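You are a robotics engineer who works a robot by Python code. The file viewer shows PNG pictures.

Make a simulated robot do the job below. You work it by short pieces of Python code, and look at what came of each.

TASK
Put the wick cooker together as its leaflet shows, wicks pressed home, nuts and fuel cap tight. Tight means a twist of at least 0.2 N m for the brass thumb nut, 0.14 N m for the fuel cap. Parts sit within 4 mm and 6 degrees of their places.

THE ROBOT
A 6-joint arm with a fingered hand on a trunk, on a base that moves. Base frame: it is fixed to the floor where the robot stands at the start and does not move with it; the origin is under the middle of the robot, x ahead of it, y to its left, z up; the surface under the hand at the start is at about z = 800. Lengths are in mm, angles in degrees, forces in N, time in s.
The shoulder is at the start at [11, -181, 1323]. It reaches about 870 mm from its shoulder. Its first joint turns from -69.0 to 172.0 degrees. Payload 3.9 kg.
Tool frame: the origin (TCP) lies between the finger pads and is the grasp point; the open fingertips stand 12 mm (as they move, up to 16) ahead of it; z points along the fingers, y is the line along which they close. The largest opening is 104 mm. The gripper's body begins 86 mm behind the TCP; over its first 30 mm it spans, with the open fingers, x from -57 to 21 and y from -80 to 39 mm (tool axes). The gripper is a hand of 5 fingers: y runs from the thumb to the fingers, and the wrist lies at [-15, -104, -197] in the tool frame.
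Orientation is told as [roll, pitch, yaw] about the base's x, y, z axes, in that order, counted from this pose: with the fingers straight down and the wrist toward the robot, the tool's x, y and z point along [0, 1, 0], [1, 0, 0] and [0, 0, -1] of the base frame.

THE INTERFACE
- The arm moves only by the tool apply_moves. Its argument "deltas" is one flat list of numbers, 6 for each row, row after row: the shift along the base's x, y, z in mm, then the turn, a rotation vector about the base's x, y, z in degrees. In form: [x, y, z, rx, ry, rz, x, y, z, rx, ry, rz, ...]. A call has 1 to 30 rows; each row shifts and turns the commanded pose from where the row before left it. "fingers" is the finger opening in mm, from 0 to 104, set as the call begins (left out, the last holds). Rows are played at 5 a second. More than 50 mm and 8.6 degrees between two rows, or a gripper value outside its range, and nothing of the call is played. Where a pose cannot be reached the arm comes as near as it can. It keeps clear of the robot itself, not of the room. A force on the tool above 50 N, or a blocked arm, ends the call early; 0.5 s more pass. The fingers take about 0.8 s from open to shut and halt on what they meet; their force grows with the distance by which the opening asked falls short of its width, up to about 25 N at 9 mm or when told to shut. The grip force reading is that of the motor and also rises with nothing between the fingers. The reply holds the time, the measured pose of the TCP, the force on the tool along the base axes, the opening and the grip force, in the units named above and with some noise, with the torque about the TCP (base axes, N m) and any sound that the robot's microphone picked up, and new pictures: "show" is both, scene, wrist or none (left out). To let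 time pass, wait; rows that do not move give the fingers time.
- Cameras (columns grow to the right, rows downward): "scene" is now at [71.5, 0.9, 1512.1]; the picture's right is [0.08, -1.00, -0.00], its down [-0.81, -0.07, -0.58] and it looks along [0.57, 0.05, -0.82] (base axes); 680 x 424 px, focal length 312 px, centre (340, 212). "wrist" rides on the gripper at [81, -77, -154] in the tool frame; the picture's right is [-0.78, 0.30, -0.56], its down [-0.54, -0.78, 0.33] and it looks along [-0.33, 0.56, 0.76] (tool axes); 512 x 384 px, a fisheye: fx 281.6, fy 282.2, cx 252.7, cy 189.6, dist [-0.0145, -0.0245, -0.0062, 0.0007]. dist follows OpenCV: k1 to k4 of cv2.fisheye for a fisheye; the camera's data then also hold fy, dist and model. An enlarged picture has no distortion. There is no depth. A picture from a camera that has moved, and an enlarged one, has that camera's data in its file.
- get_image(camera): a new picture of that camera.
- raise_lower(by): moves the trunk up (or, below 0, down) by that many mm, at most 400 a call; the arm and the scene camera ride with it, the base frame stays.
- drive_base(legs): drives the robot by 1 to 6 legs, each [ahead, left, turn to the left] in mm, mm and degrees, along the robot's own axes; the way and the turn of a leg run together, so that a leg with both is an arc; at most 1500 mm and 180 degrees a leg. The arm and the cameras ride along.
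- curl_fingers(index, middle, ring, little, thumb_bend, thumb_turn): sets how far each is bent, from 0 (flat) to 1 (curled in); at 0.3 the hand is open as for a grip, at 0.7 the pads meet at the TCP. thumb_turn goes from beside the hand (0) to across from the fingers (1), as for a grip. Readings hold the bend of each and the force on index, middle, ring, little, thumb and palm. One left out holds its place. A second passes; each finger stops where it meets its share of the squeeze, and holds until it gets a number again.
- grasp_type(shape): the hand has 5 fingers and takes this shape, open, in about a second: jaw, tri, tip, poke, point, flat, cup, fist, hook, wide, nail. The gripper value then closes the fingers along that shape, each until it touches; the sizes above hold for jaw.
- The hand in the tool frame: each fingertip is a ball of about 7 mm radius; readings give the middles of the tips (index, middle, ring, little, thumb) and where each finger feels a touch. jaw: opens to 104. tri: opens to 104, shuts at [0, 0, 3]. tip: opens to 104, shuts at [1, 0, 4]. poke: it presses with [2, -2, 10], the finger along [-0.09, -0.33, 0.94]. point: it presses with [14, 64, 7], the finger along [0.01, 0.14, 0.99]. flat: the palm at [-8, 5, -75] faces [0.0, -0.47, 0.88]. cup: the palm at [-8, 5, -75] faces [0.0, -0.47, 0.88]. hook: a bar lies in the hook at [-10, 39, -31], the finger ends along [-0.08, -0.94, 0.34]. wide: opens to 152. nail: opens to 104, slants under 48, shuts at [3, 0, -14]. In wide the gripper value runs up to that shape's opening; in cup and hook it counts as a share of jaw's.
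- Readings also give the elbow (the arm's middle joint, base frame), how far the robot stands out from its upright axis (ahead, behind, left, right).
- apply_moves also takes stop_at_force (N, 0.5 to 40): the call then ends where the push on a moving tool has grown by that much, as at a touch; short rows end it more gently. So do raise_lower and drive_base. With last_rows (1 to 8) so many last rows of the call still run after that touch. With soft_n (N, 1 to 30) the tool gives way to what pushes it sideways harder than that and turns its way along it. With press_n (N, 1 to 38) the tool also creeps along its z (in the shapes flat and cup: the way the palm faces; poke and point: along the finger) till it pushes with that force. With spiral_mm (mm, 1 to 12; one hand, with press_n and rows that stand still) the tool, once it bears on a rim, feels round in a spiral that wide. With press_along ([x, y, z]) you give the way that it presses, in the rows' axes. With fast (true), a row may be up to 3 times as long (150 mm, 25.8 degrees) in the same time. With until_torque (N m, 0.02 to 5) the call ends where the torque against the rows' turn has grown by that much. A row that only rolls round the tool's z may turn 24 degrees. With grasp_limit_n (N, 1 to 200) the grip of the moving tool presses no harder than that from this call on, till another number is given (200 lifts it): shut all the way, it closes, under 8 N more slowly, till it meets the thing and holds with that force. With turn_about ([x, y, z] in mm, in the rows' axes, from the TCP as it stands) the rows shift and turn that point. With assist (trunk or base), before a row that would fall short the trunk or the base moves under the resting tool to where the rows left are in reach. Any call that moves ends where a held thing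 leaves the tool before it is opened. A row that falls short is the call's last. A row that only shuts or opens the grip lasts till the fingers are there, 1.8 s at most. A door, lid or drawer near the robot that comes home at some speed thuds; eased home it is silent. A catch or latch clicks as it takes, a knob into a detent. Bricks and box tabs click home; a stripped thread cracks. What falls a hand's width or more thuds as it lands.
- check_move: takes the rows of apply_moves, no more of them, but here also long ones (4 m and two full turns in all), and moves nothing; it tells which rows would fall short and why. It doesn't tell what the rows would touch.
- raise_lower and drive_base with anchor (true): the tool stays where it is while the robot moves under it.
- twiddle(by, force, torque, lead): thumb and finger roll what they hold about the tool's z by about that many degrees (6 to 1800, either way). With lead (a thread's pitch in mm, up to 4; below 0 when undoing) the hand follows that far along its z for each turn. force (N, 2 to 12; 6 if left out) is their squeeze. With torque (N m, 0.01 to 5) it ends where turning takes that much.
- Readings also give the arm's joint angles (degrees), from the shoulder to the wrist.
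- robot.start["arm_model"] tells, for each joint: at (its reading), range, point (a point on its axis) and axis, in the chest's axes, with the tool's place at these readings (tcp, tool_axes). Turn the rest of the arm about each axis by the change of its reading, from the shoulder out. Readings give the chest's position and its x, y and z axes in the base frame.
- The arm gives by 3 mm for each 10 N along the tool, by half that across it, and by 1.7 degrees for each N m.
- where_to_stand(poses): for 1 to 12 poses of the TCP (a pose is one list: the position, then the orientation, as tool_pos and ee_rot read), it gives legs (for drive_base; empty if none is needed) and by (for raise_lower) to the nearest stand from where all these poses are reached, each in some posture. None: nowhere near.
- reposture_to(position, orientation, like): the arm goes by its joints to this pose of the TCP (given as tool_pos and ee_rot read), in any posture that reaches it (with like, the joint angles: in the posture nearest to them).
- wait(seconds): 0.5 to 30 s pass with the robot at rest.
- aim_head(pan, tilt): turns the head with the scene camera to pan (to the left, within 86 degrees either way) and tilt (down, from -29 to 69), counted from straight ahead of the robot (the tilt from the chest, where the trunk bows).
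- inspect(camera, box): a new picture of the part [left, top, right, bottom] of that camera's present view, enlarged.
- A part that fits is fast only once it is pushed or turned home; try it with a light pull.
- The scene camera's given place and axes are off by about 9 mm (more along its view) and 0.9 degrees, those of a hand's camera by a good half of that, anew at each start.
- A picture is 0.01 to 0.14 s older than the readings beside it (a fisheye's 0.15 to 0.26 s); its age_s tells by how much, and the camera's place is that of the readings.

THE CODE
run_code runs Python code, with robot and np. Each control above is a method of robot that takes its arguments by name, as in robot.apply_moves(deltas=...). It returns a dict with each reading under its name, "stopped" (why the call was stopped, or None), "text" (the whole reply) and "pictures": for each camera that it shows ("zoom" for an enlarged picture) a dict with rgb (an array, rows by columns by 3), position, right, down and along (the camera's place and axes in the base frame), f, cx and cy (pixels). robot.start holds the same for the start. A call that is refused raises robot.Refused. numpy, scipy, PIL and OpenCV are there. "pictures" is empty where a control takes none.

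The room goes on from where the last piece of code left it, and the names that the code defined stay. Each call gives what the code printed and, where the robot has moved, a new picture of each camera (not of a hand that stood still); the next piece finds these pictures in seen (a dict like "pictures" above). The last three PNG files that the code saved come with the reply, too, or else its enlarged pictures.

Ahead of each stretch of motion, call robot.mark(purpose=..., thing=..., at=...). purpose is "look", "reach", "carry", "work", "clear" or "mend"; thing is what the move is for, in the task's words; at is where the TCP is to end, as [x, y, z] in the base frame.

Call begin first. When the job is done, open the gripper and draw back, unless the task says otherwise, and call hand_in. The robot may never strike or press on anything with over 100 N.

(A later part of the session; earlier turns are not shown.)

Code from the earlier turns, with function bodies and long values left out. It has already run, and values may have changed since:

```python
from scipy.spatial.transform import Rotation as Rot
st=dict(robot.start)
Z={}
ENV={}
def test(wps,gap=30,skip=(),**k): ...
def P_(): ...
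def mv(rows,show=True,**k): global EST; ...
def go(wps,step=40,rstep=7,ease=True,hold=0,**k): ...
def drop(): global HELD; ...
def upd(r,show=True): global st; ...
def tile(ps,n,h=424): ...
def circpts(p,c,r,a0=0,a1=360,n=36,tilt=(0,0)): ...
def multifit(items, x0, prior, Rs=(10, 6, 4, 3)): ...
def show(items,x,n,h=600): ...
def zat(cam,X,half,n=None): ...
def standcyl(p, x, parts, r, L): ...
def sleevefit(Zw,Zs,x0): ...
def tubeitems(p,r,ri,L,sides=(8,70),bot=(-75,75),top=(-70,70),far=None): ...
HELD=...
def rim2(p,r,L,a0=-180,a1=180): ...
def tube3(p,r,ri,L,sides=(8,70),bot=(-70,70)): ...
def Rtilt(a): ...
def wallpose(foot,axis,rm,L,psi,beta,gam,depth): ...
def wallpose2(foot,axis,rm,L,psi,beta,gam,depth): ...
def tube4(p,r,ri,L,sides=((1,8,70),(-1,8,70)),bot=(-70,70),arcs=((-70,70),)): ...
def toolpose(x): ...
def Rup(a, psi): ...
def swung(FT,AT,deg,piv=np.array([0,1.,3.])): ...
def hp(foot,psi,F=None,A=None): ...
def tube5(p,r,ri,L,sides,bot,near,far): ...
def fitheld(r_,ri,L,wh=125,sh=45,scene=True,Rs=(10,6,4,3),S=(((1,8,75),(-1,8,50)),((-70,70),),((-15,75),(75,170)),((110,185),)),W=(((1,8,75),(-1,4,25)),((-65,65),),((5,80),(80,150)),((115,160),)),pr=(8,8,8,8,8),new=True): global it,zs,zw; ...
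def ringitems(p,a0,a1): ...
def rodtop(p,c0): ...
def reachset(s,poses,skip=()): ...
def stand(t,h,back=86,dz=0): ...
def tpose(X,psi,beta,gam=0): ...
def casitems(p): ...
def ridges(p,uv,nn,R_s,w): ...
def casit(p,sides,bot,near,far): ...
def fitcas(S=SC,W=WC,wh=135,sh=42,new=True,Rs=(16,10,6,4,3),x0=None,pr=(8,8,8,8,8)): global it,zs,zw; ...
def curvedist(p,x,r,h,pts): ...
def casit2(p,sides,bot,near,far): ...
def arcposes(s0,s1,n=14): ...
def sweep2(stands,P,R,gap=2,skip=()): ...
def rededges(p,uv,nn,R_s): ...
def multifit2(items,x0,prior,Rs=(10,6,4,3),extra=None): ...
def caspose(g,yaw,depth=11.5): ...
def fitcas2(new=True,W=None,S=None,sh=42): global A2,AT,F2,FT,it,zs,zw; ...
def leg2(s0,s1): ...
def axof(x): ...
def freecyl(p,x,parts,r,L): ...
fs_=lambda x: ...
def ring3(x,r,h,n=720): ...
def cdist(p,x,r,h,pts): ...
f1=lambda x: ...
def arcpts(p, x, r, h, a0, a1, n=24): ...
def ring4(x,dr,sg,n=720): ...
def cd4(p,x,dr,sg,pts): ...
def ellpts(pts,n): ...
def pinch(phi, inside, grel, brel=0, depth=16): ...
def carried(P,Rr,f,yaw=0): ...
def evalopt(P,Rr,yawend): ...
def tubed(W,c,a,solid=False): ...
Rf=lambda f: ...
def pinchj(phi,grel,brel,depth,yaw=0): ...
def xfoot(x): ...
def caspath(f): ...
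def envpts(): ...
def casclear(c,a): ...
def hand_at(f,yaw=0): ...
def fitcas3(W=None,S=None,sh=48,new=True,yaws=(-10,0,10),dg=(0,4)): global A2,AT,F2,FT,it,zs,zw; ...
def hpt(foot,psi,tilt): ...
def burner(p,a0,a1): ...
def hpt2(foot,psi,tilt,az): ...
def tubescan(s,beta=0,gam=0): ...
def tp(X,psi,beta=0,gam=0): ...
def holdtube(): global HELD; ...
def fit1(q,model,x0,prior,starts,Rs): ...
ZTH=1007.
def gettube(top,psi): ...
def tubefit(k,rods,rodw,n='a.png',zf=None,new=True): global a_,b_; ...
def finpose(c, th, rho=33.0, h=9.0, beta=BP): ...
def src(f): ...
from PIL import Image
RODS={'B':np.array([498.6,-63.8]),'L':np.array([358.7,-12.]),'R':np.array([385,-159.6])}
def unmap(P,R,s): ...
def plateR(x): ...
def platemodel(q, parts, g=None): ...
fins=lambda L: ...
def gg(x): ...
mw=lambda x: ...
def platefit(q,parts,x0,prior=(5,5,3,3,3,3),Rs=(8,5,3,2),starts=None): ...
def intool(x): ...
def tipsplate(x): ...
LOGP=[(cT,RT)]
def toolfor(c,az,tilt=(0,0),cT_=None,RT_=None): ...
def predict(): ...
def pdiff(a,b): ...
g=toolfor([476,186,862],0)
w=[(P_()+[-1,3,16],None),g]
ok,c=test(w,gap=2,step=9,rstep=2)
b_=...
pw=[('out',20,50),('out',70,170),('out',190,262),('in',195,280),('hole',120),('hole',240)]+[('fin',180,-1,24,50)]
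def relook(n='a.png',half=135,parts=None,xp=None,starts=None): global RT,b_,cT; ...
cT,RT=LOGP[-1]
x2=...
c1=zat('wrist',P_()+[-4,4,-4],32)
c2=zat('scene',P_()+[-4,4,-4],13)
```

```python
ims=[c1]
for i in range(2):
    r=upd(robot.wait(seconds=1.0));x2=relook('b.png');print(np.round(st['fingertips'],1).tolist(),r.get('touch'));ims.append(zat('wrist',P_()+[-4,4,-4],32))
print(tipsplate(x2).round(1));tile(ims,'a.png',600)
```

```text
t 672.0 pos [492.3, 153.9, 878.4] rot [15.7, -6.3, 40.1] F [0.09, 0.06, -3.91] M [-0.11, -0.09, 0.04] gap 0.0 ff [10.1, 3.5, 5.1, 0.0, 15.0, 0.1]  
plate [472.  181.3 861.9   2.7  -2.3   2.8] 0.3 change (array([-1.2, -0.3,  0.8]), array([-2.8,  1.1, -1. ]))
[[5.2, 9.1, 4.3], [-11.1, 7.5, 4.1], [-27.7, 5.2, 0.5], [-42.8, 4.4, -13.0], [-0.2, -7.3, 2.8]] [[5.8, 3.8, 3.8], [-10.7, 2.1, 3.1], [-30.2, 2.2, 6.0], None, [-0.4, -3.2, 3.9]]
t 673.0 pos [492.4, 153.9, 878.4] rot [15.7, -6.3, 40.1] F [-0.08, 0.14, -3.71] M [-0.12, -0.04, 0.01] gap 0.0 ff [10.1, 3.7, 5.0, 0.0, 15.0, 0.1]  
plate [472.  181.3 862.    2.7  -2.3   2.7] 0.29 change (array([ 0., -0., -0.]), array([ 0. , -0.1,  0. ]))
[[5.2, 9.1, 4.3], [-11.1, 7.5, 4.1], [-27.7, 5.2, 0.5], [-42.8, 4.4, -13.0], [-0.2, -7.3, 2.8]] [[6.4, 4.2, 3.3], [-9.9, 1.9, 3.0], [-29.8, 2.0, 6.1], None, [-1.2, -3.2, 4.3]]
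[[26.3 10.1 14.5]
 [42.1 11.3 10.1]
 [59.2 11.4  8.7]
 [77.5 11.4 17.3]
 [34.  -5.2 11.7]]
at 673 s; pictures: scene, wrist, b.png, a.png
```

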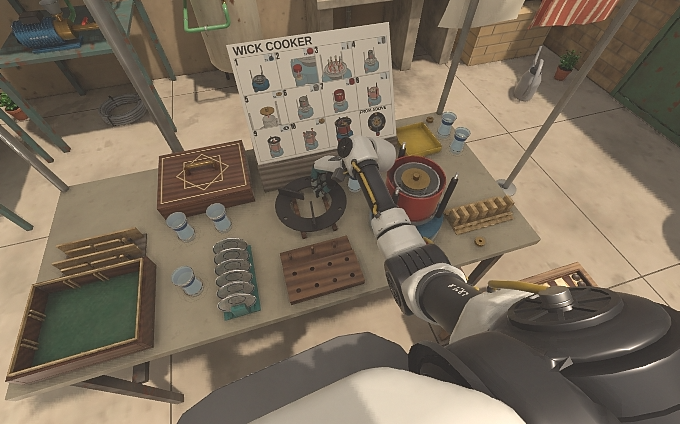

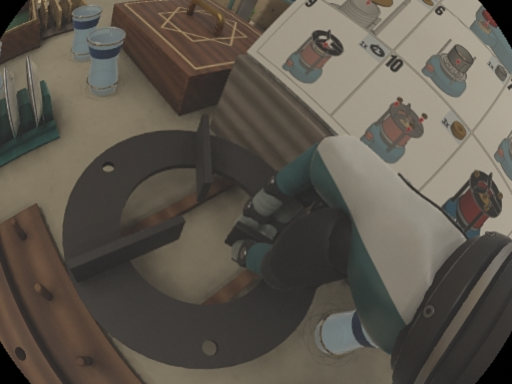

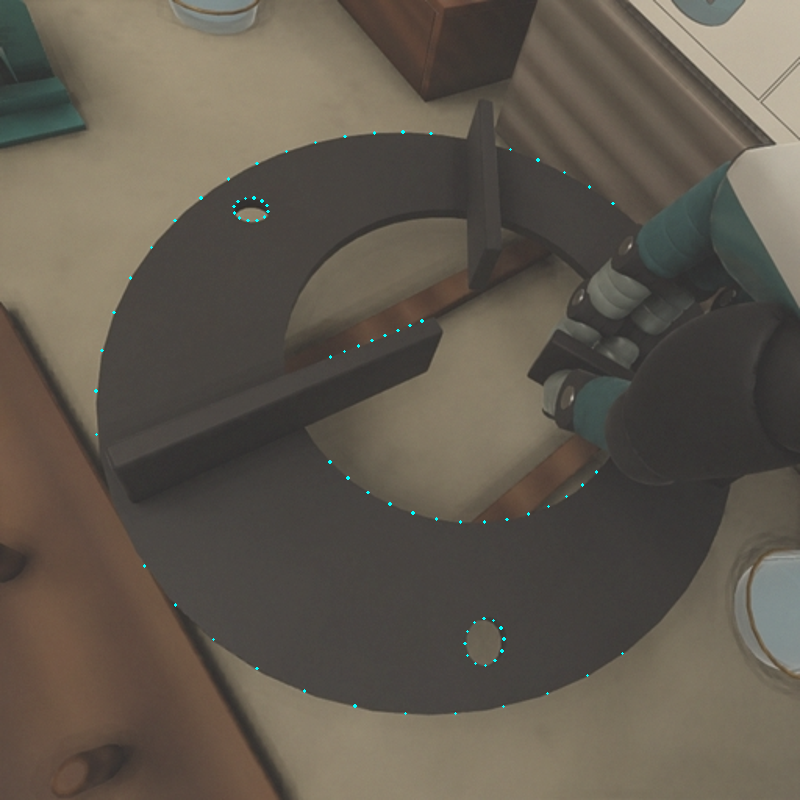

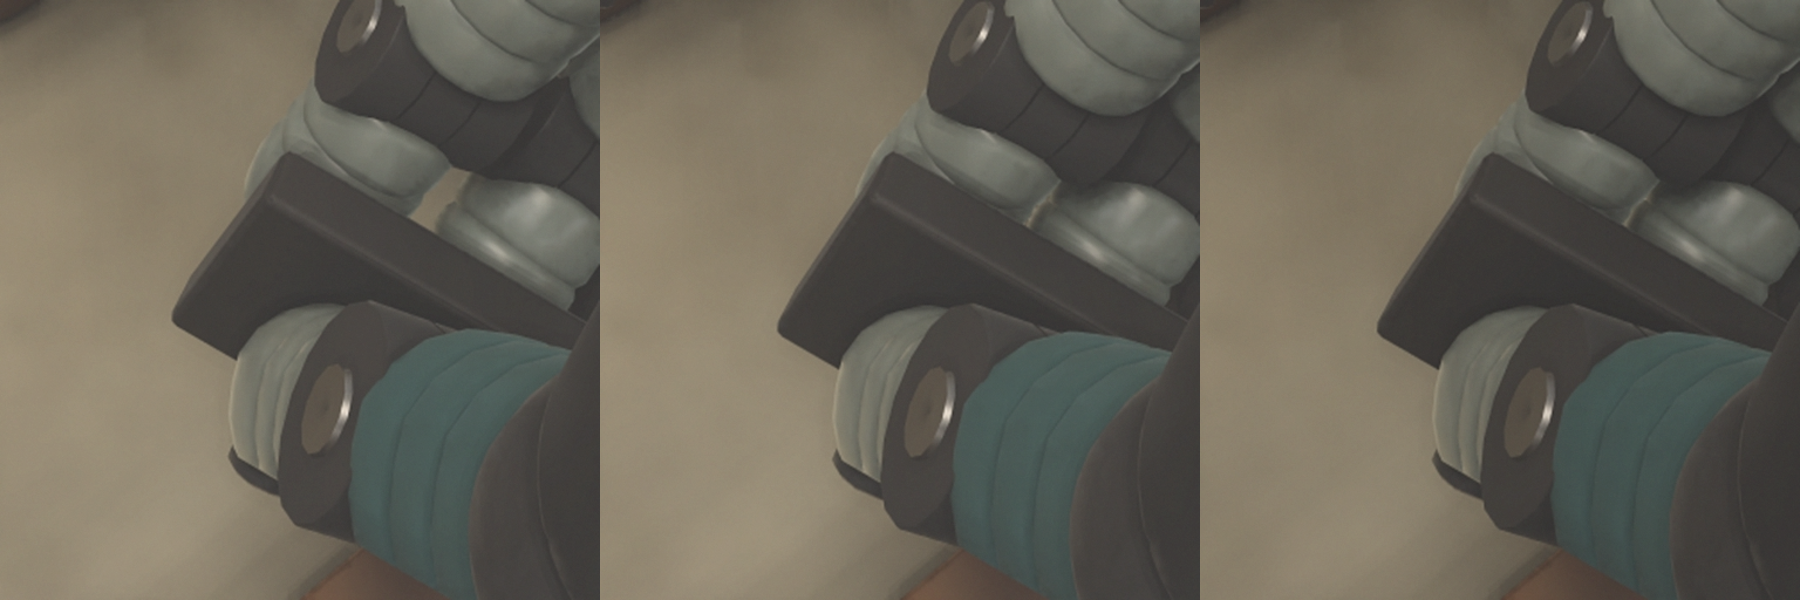

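```python
def holdplate():
    global HELD
    t=np.linspace(0,2*np.pi,28,endpoint=False);W=np.concatenate([np.c_[r*np.cos(t),r*np.sin(t),0*t-2.5] for r in(97,78,61)])
    HELD=np.c_[W@RT.T+cT,np.full(len(W),3.5)]
# mean in-hand pose of the last looks
cT=np.mean([l[0] for l in LOGP[1:]],0);RT=Rot.from_matrix([l[1] for l in LOGP[1:]]).mean().as_matrix();holdplate()
rb=np.array([RODS[k] for k in 'BLR']);cc=rb.mean(0);print(cc,np.degrees(np.arctan2(*(rb-cc).T[::-1])),np.linalg.norm(rb-cc,axis=1))
w=[toolfor([458,172,950],5),toolfor([436,120,1045],7),toolfor([420,10,1062],9),toolfor([*cc,1046],9.8)]
ok,c=test(w,gap=2,step=24,rstep=3)
```

```text
[414.1 -78.5] [   9.8  129.8 -109.7] [85.8 86.5 86.2]
18 rows; every row is in reach ; clear [(14, 'rodB', 'hand98'), (15, 'rodR', 'hand117'), (16, 'rodL', 'hand107'), (18, 'rodL', 'hand108')] q [ 16.  61.   0.  86.  97. -74. -31.]
at 673 s; pictures: scene, wrist
```

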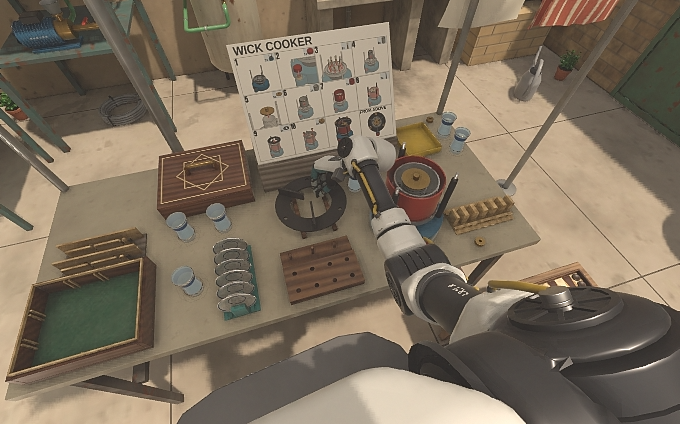

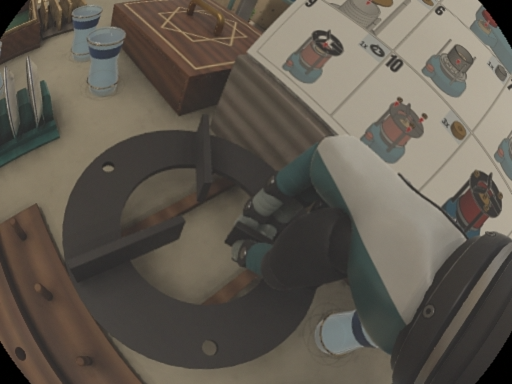

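```python
def rodmodel(q): return lambda y:standcyl(q,[y[0],y[1],y[2] if len(y)>2 else ZTH,0,0],[('side',1,-45,-4),('side',-1,-45,-4),('arc',0,-70,70)],8,25)
def tipmodel(q):
    def m(y):
        uv1,n1=standcyl(q,[y[0],y[1],1007,0,0],[('side',1,3,15),('side',-1,3,15)],4,25)
        return uv1,n1
    return m
its=[];RS={}
for k in 'BLR':
    q=zat('scene',[*RODS[k],1005],12);Z['s12_rod'+k]=q;its.append((q,(lambda q,k:lambda _:tuple(np.concatenate(z) for z in zip(tipmodel(q)(RODS[k]),circpts(q,[*RODS[k],1025],3,n=12),circpts(q,[*RODS[k],1006],8,n=24))))(q,k)))
show(its,0,'a.png',400)
```

```text
at 673 s; pictures: a.png
```

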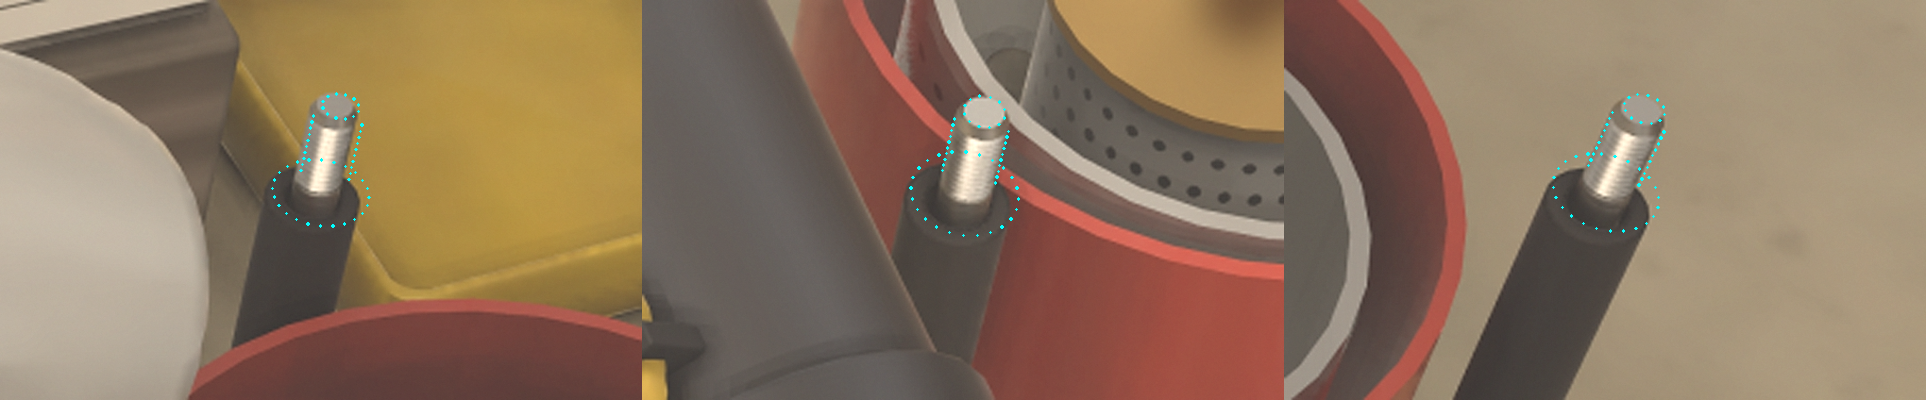

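```python
go(w,step=24,rstep=3,hold=3)
print(np.round(st['fingertips'],1).tolist())
x2=relook('b.png',150);print(tipsplate(x2).round(1))
a_=zat('scene',x2[:3],56)
ps=[('out',-20,50),('out',70,110),('outb',125,170),('outb',195,240),('in',75,165),('hole',0),('hole',120),('hole',240)]
x3,e,m2=platefit(a_,ps,x2,(8,8,3,6,3,3),(10,6,3,2));print(x3.round(2),e)
show([(a_,m2)],x3,'a.png',750)
```

```text
t 677.3 pos [435.8, -104.2, 1063.8] rot [14.9, -7.4, 46.0] F [-0.12, -0.15, -4.04] M [-0.08, -0.09, 0.01] gap 0.4 ff [10.1, 2.1, 5.7, 0.0, 13.6, 0.0]  
[[5.1, 8.7, 4.1], [-11.1, 7.5, 4.1], [-28.1, 4.2, 1.1], [-42.8, 4.4, -13.0], [-0.2, -7.3, 2.8]]
plate [ 413.5  -78.1 1045.8    7.7   -3.1    1.3] 0.28 change (array([1. , 0.4, 0.9]), array([-0.8,  0.1, -0.8]))
[[27.8  9.6 15. ]
 [43.3 11.4 10.4]
 [60.7 11.   8. ]
 [78.7 12.  17.3]
 [35.4 -5.2 11.9]]
[ 416.4  -78.1 1044.2    8.2   -3.     1.6] 0.2875816107866729
at 677 s; pictures: scene, wrist, b.png, a.png
```

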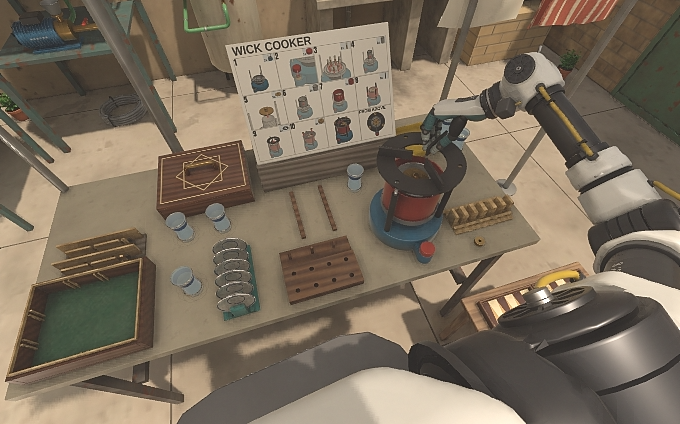

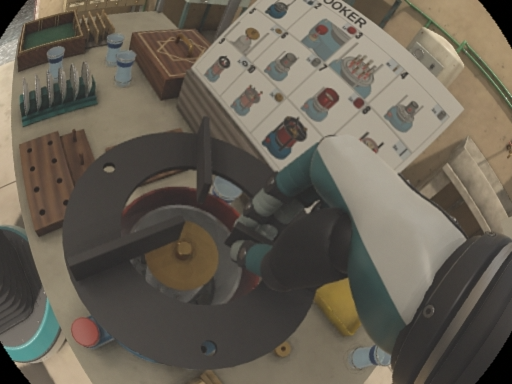

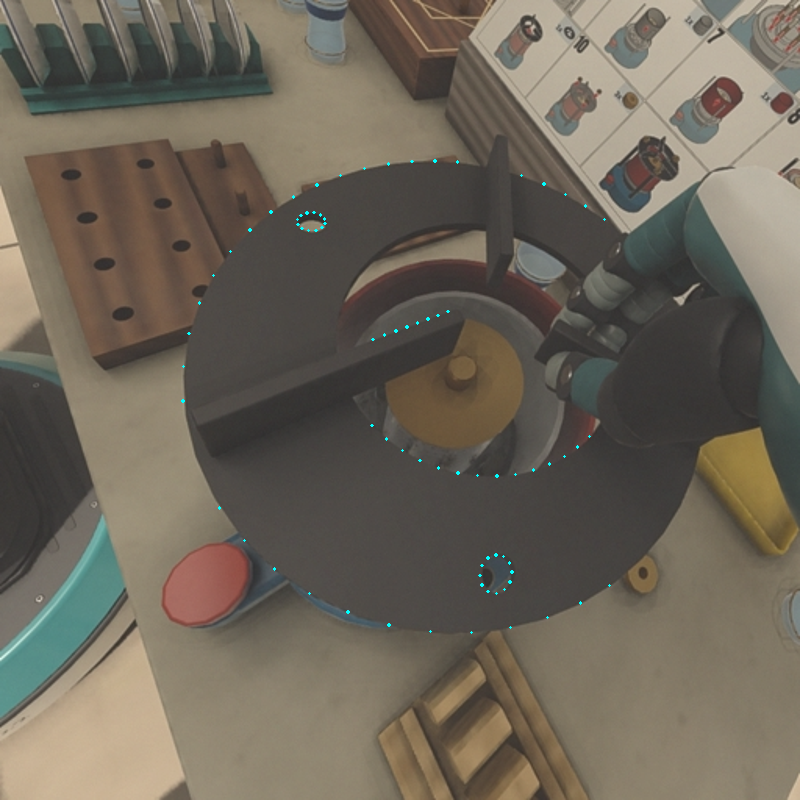

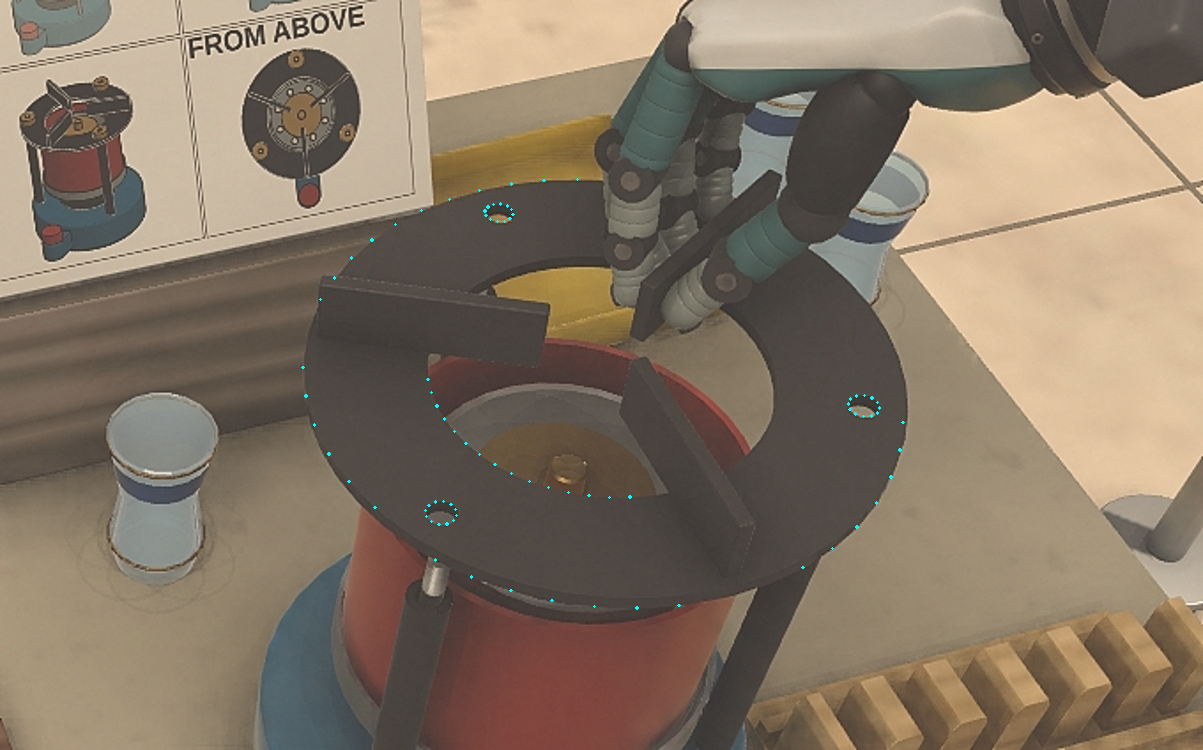

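```python
def rodtri(q,k):
    a={'B':0,'L':120,'R':240}[k]
    def m(y):
        c=np.array(y[:2])+86.5*np.array([np.cos(np.radians(y[3]+a)),np.sin(np.radians(y[3]+a))])
        u1,n1=standcyl(q,[*c,y[2]-18,0,0],[('side',1,5,15),('side',-1,5,15)],4,25);u2,n2=circpts(q,[*c,y[2]],3,n=16)
        return np.r_[u1,u2],np.r_[n1,n2]
    return m
its=[(Z['s12_rod'+k],rodtri(Z['s12_rod'+k],k)) for k in 'BLR']
yr,e=multifit(its,[*cc,1025,9.9],[5,5,5,2],(8,5,3,2));print('rods (scene)',yr.round(2),e);show(its,yr,'a.png',400)
ps=[('out',-20,50),('out',70,110),('out',250,290),('in',75,165),('in',230,280),('hole',0),('hole',120),('hole',240)]
def holes(x): return np.array([[86.5*np.cos(a),86.5*np.sin(a),0] for a in np.radians([0,120,240])])@plateR(x).T+np.array(x[:3])
def rodtips(y): return holes([*y,0,0])
x3,e,m2=platefit(a_,ps,x3,(8,8,8,6,3,3),(4,3,2));print(x3.round(2),e);print((holes(x3)-rodtips(yr)).round(1));print((holes(x2)-np.c_[rb,[1025]*3]).round(1))
show([(a_,m2)],x3,'b.png',750)
```

```text
rods (scene) [ 415.8  -78.7 1023.2   10. ] 0.34831448164644757
[ 417.3  -78.5 1043.3    8.2   -3.1    1.6] 0.28991981453243554
[[ 1.9 -2.6 17.1]
 [ 3.7  2.  17.8]
 [-1.1  1.4 25.3]]
[[ 0.6 -2.8 18.2]
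 [ 1.8  2.3 18.4]
 [-4.3  1.6 25.9]]
at 677 s; pictures: a.png, b.png
```

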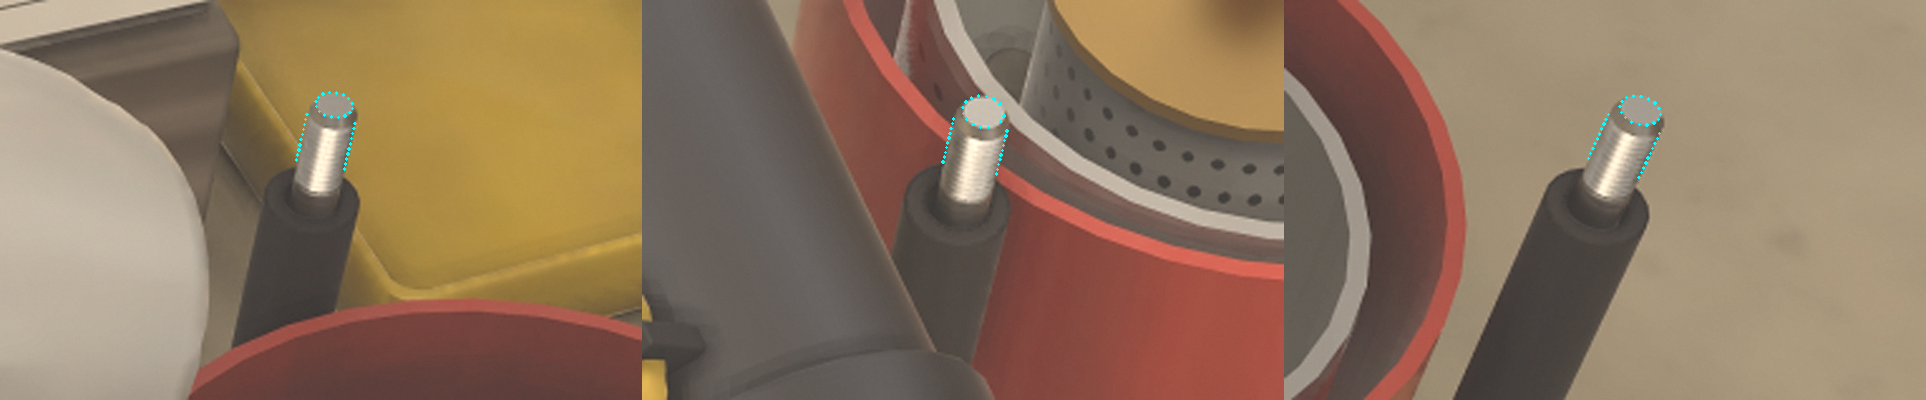

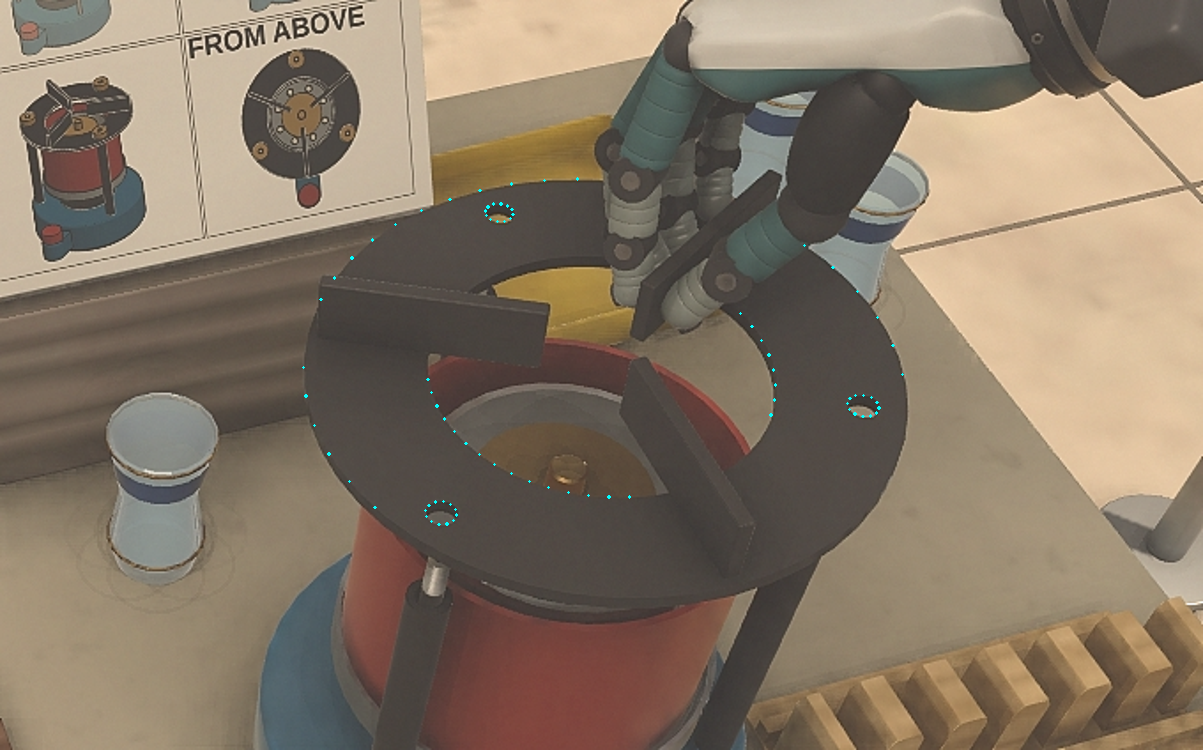

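```python
def measure(n='a.png'):
    global x2,x3,a_
    x2=relook('b.png',150)
    a_=zat('scene',x2[:3],50)
    x3,e,m2=platefit(a_,ps,x2+[3.4,-.3,-2.3,.4,0,0],(8,8,8,6,3,3),(8,5,3,2));print('scene',x3.round(1),round(e,2))
    print('holes-rods scene',(holes(x3)-rodtips(yr)).round(1).tolist());print('holes-rods wrist',(holes(x2)-rodtips([*cc,1025,9.9])).round(1).tolist())
    its=[]
    for k,i in(('L',1),('R',2)):
        for cam,h,X,Y in(('scene',10,x3,yr),('wrist',26,x2,[*cc,1025,9.9])):
            q=zat(cam,holes(X)[i]-[0,0,6],h)
            its.append((q,(lambda q,X,Y,i:lambda _:tuple(np.concatenate(z) for z in zip(circpts(q,holes(X)[i],5,n=16),circpts(q,rodtips(Y)[i],3,n=10))))(q,X,Y,i)))
    show(its,0,n,360);measure.its=its
g=toolfor([*(cc+[-.9,0]),1033],9.8)
go([g],step=5,rstep=1.5,hold=2)
measure()
```

```text
t 678.7 pos [436.9, -104.9, 1048.3] rot [16.4, -10.6, 48.2] F [0.1, -0.12, -4.26] M [-0.12, -0.06, 0.02] gap 0.0 ff [9.9, 1.7, 5.5, 0.1, 13.5, 0.1]  
plate [ 414.1  -78.4 1031.2   10.8    0.1    0.8] 0.33 change (array([-1.1,  0.6,  1.7]), array([-0.1,  0.6,  0.7]))
scene [ 417.3  -79.1 1029.7   11.1    0.     0.5] 0.3
holes-rods scene [[1.2, 1.1, 5.7], [0.3, -1.5, 7.1], [3.0, -1.0, 6.7]]
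holes-rods wrist [[-0.2, 1.4, 5.1], [-1.0, -0.8, 7.1], [1.3, -0.4, 6.4]]
at 679 s; pictures: scene, wrist, b.png, a.png
```

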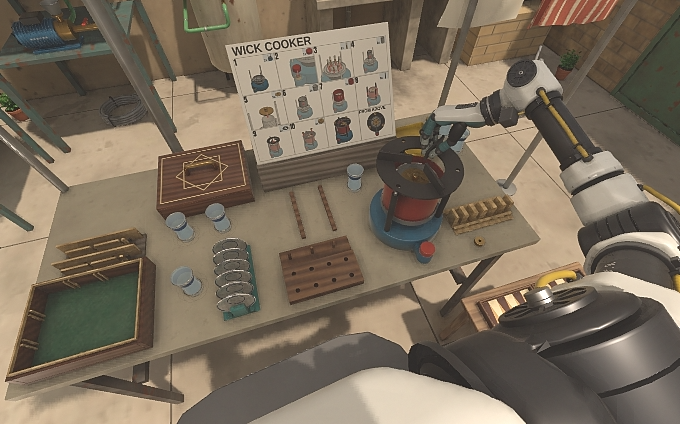

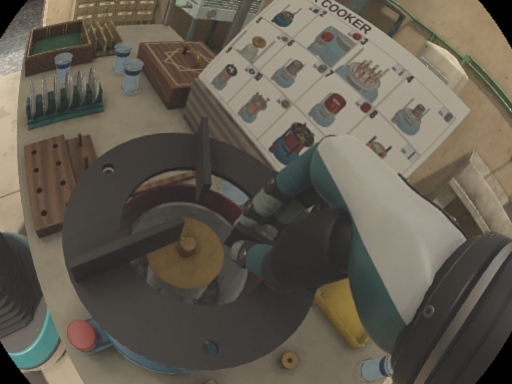

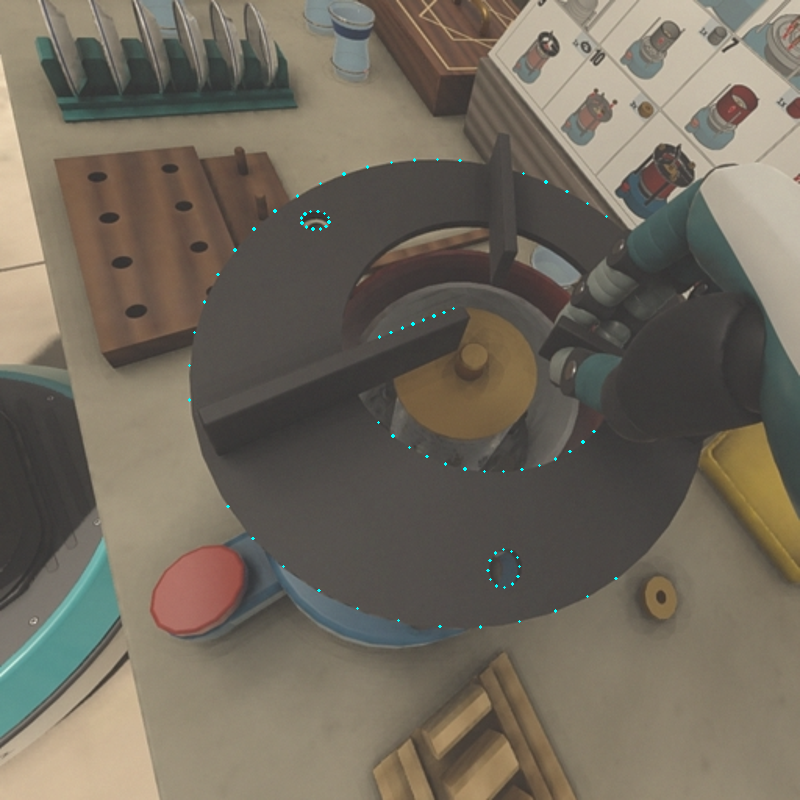

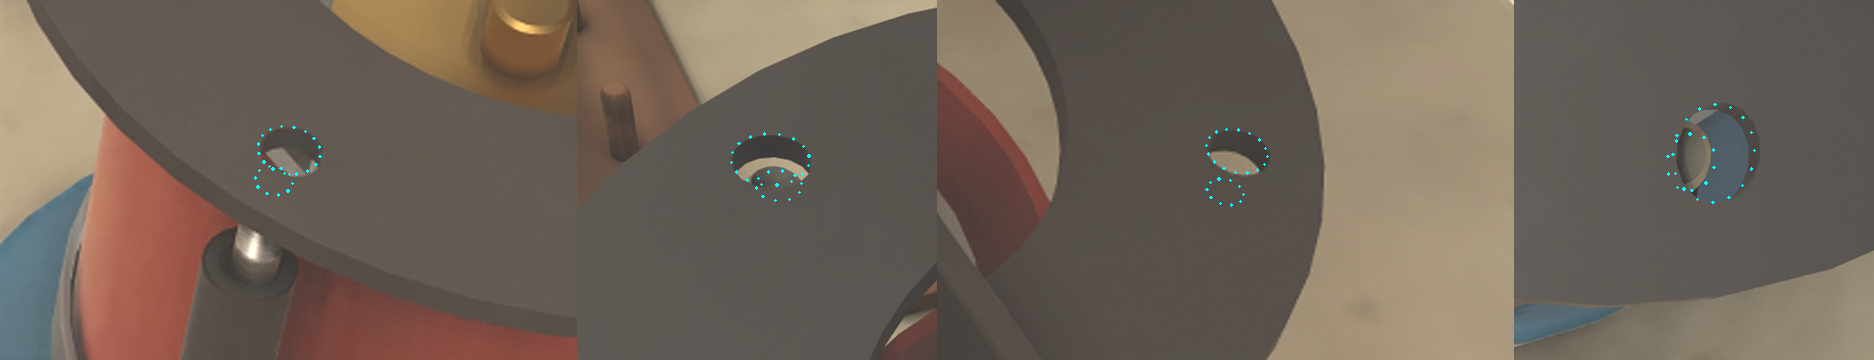

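```python
r=mv([[-.7,-.3,-.4,0,0,-.9]]+[[0,0,-1.5,0,0,0]]*6,stop_at_force=2.5)
print(st['stopped']);measure()
```

```text
t 680.7 pos [435.0, -104.8, 1037.5] rot [16.4, -10.5, 47.1] F [-1.0, 0.2, -3.8] M [-0.09, -0.08, 0.01] gap 0.0 ff [9.3, 1.9, 3.5, 0.0, 14.5, 0.0]  
None
plate [ 415.1  -76.6 1021.5    9.9   -0.5   -0.9] 0.29 change (array([-0.1,  2.3,  0.1]), array([-0.5, -1.8,  0.2]))
scene [ 417.7  -78.7 1018.3   10.    -0.6   -1.1] 0.39
holes-rods scene [[1.9, -0.1, -3.4], [1.9, -0.0, -6.7], [1.8, -0.0, -4.7]]
holes-rods wrist [[1.0, 1.8, -2.3], [1.0, 1.8, -5.0], [1.0, 1.8, -3.4]]
at 681 s; pictures: scene, wrist, b.png, a.png
```

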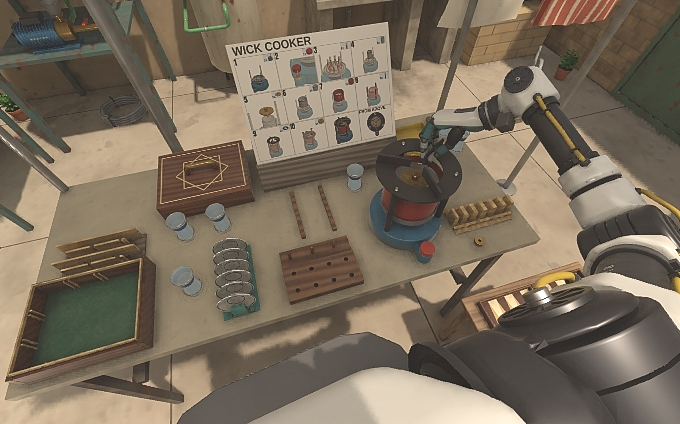

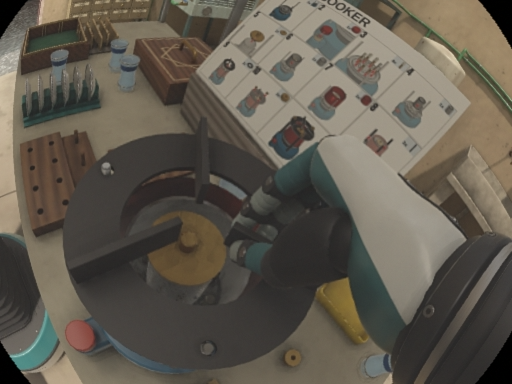

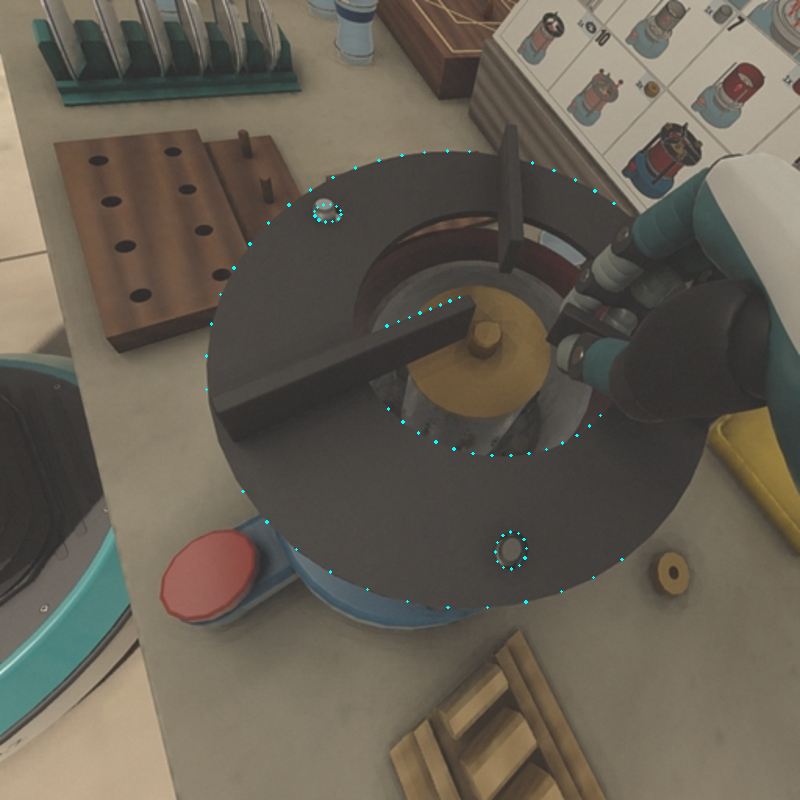

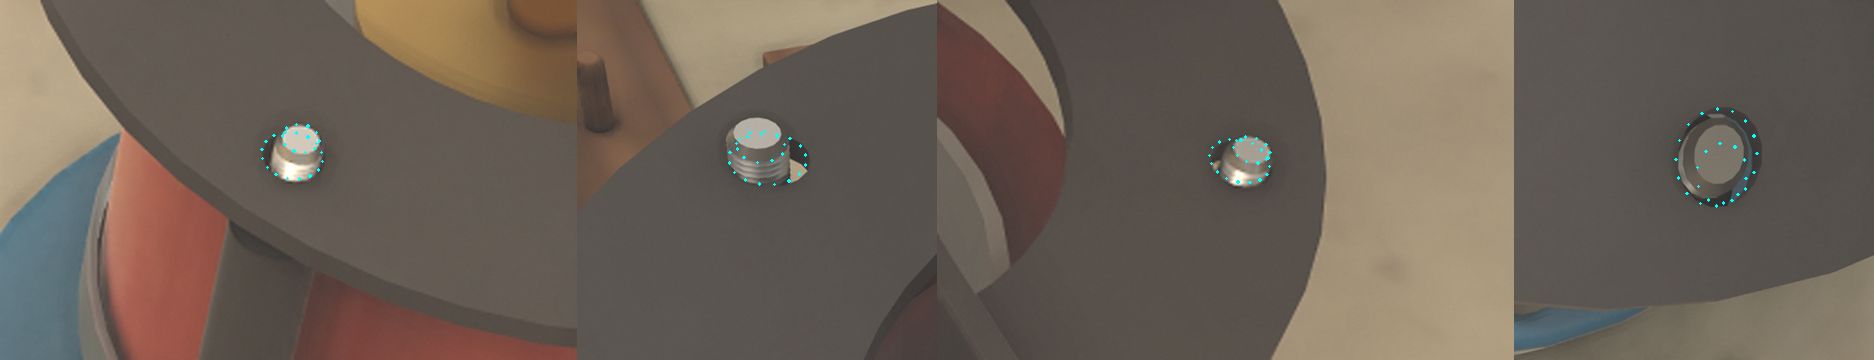

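```python
r=mv([[-.2,-.2,-2.5,0,0,0]]*3+[[0,0,-1.3,0,0,0]]*6,stop_at_force=4)
print(st['stopped']);measure()
q=zat('scene',[*RODS['B'],1015],12,'c.png')
```

```text
t 682.6 pos [436.3, -105.9, 1028.7] rot [16.4, -10.5, 47.1] F [-1.0, 0.3, -4.2] M [-0.1, -0.01, -0.01] gap 0.0 ff [10.4, 1.8, 3.8, 0.0, 14.9, 0.0] STOP stopped in row 7: the force on the tool changed by as much as was aske 
stopped in row 7: the force on the tool changed by as much as was asked; the commanded pose now lies on the row's line, as far along as the tool got
plate [ 414.5  -77.7 1011.4   10.2    0.1   -1.7] 0.32 change (array([ 0.9, -0.8,  0.2]), array([ 0.6, -0.8,  0.3]))
scene [ 416.2  -79.5 1008.8   10.1   -0.1   -1.3] 0.54
holes-rods scene [[0.3, -0.7, -12.4], [0.3, -0.8, -15.7], [0.5, -0.8, -14.9]]
holes-rods wrist [[0.3, 1.2, -11.0], [0.1, 0.5, -15.2], [0.8, 0.6, -14.6]]
Traceback (most recent call last):
  File "code338", line 3, in <module>
    q=zat('scene',[*RODS['B'],1015],12,'c.png')
  File "code150", line 5, in zat
    return zoom([max(0,round(u-hw)),max(0,round(v-half)),min(W,round(u+hw)),min(H,round(v+half))],n,cam)
  File "code8", line 29, in zoom
    if n: sv(p,n)
          ~~^^^^^
TypeError: 'numpy.ndarray' object is not callable
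at 683 s; pictures: scene, wrist, b.png, a.png
```

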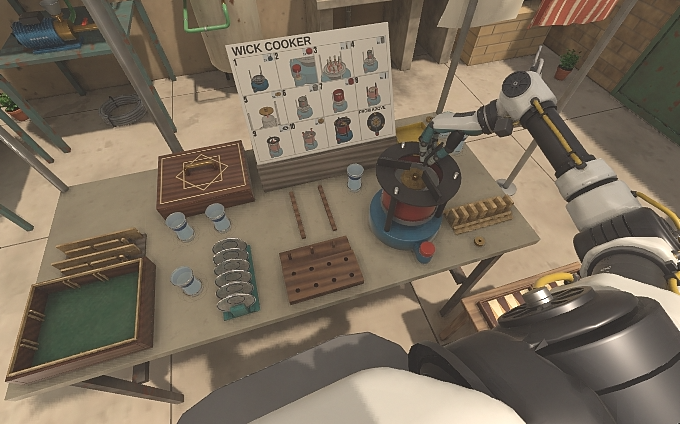

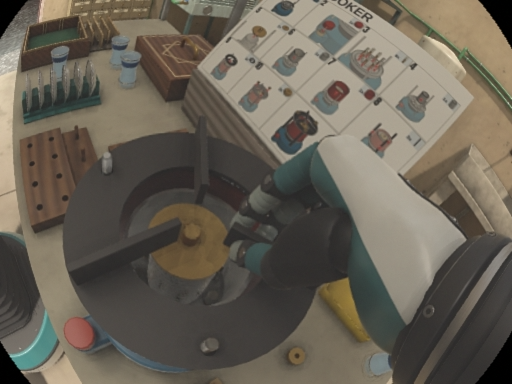

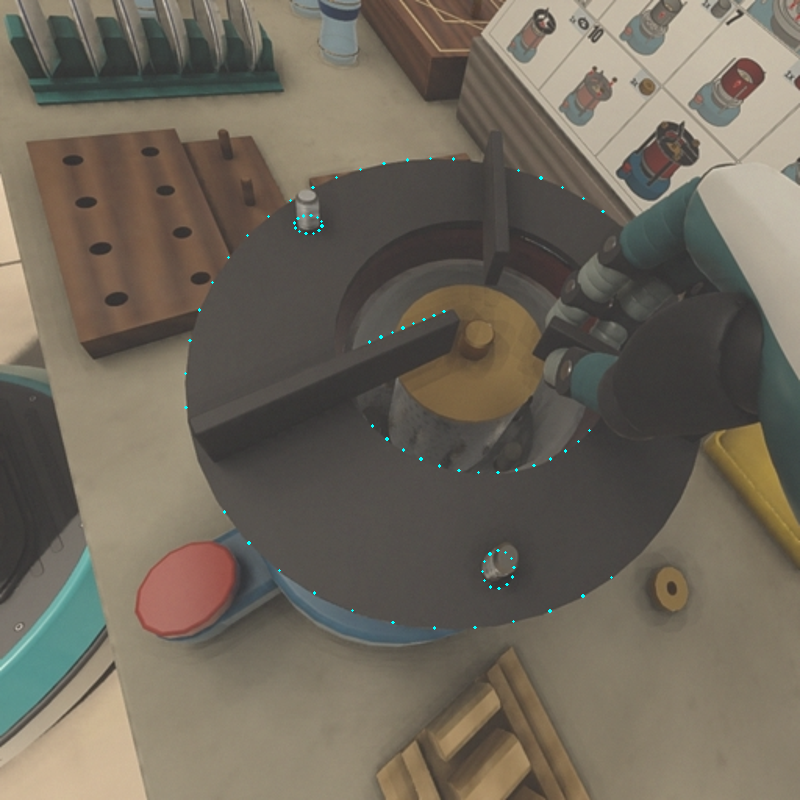

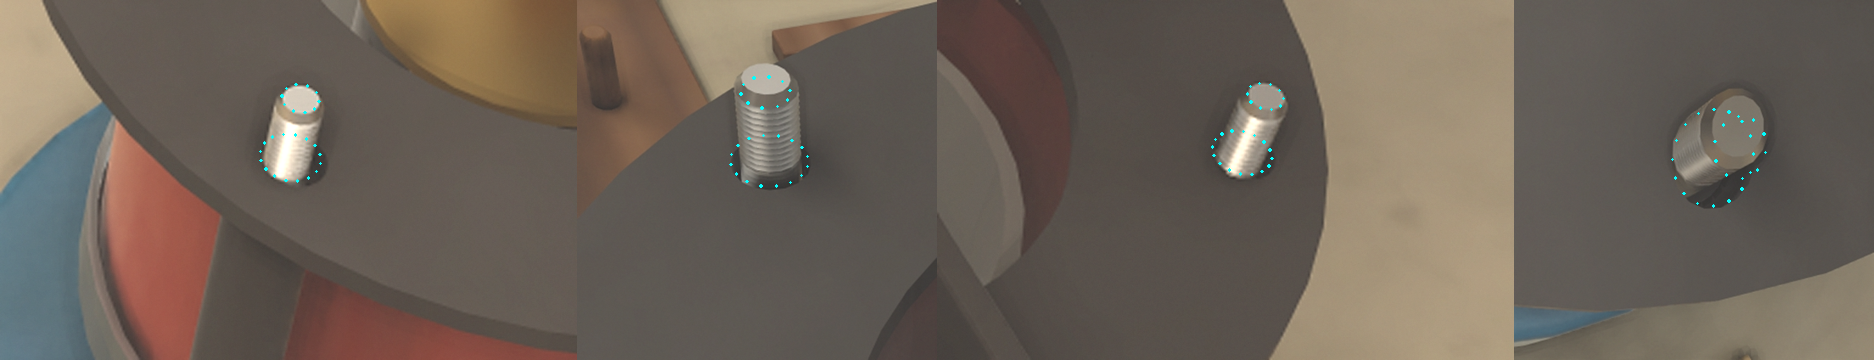

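```python
def sv(p,n): Image.fromarray(p['rgb']).save(n)
print(st['fingers rolled'],st['strokes'])
r=mv([[0,0,-1,0,0,0]]*2+[[0]*6]*2)
robot.mark(purpose='clear',thing='top plate',at=[436,-106,1060])
r=mv([[0]*6]*3,fingers=22);drop()
ENV['plate']=(cc.copy(),101,1011)
x2=relook('b.png',150,xp=[*cc,1010,10,0,0])
a_=zat('scene',x2[:3],50)
x3,e,m2=platefit(a_,ps,x2+[2.4,-1,-2.3,0,0,0],(8,8,8,6,3,3),(8,5,3,2));print('scene',x3.round(1),round(e,2));show([(a_,m2)],x3,'a.png',750)
```

```text
407.0 7
t 683.7 pos [436.1, -105.6, 1026.0] rot [16.5, -10.5, 47.0] F [-0.68, -0.54, -2.67] M [-0.04, -0.02, 0.0] gap 0.0 ff [9.5, 2.3, 2.5, 0.0, 14.3, 0.0]  
t 685.4 pos [435.9, -105.8, 1025.9] rot [16.5, -10.6, 47.3] F [-0.16, 0.26, -0.31] M [-0.02, -0.03, 0.0] gap 20.2 ff [0.1, 0.1, 0.0, 0.1, 0.0, 0.0]  
plate [ 413.7  -76.8 1011.2   10.    -0.1    0.1] 0.37 change (array([ 1.5,  0.7, -1.7]), array([-0.4,  1.8, -0.4]))
scene [ 416.8  -78.7 1007.5    9.8   -0.1    0.1] 0.39
at 685 s; pictures: scene, wrist, b.png, a.png
```

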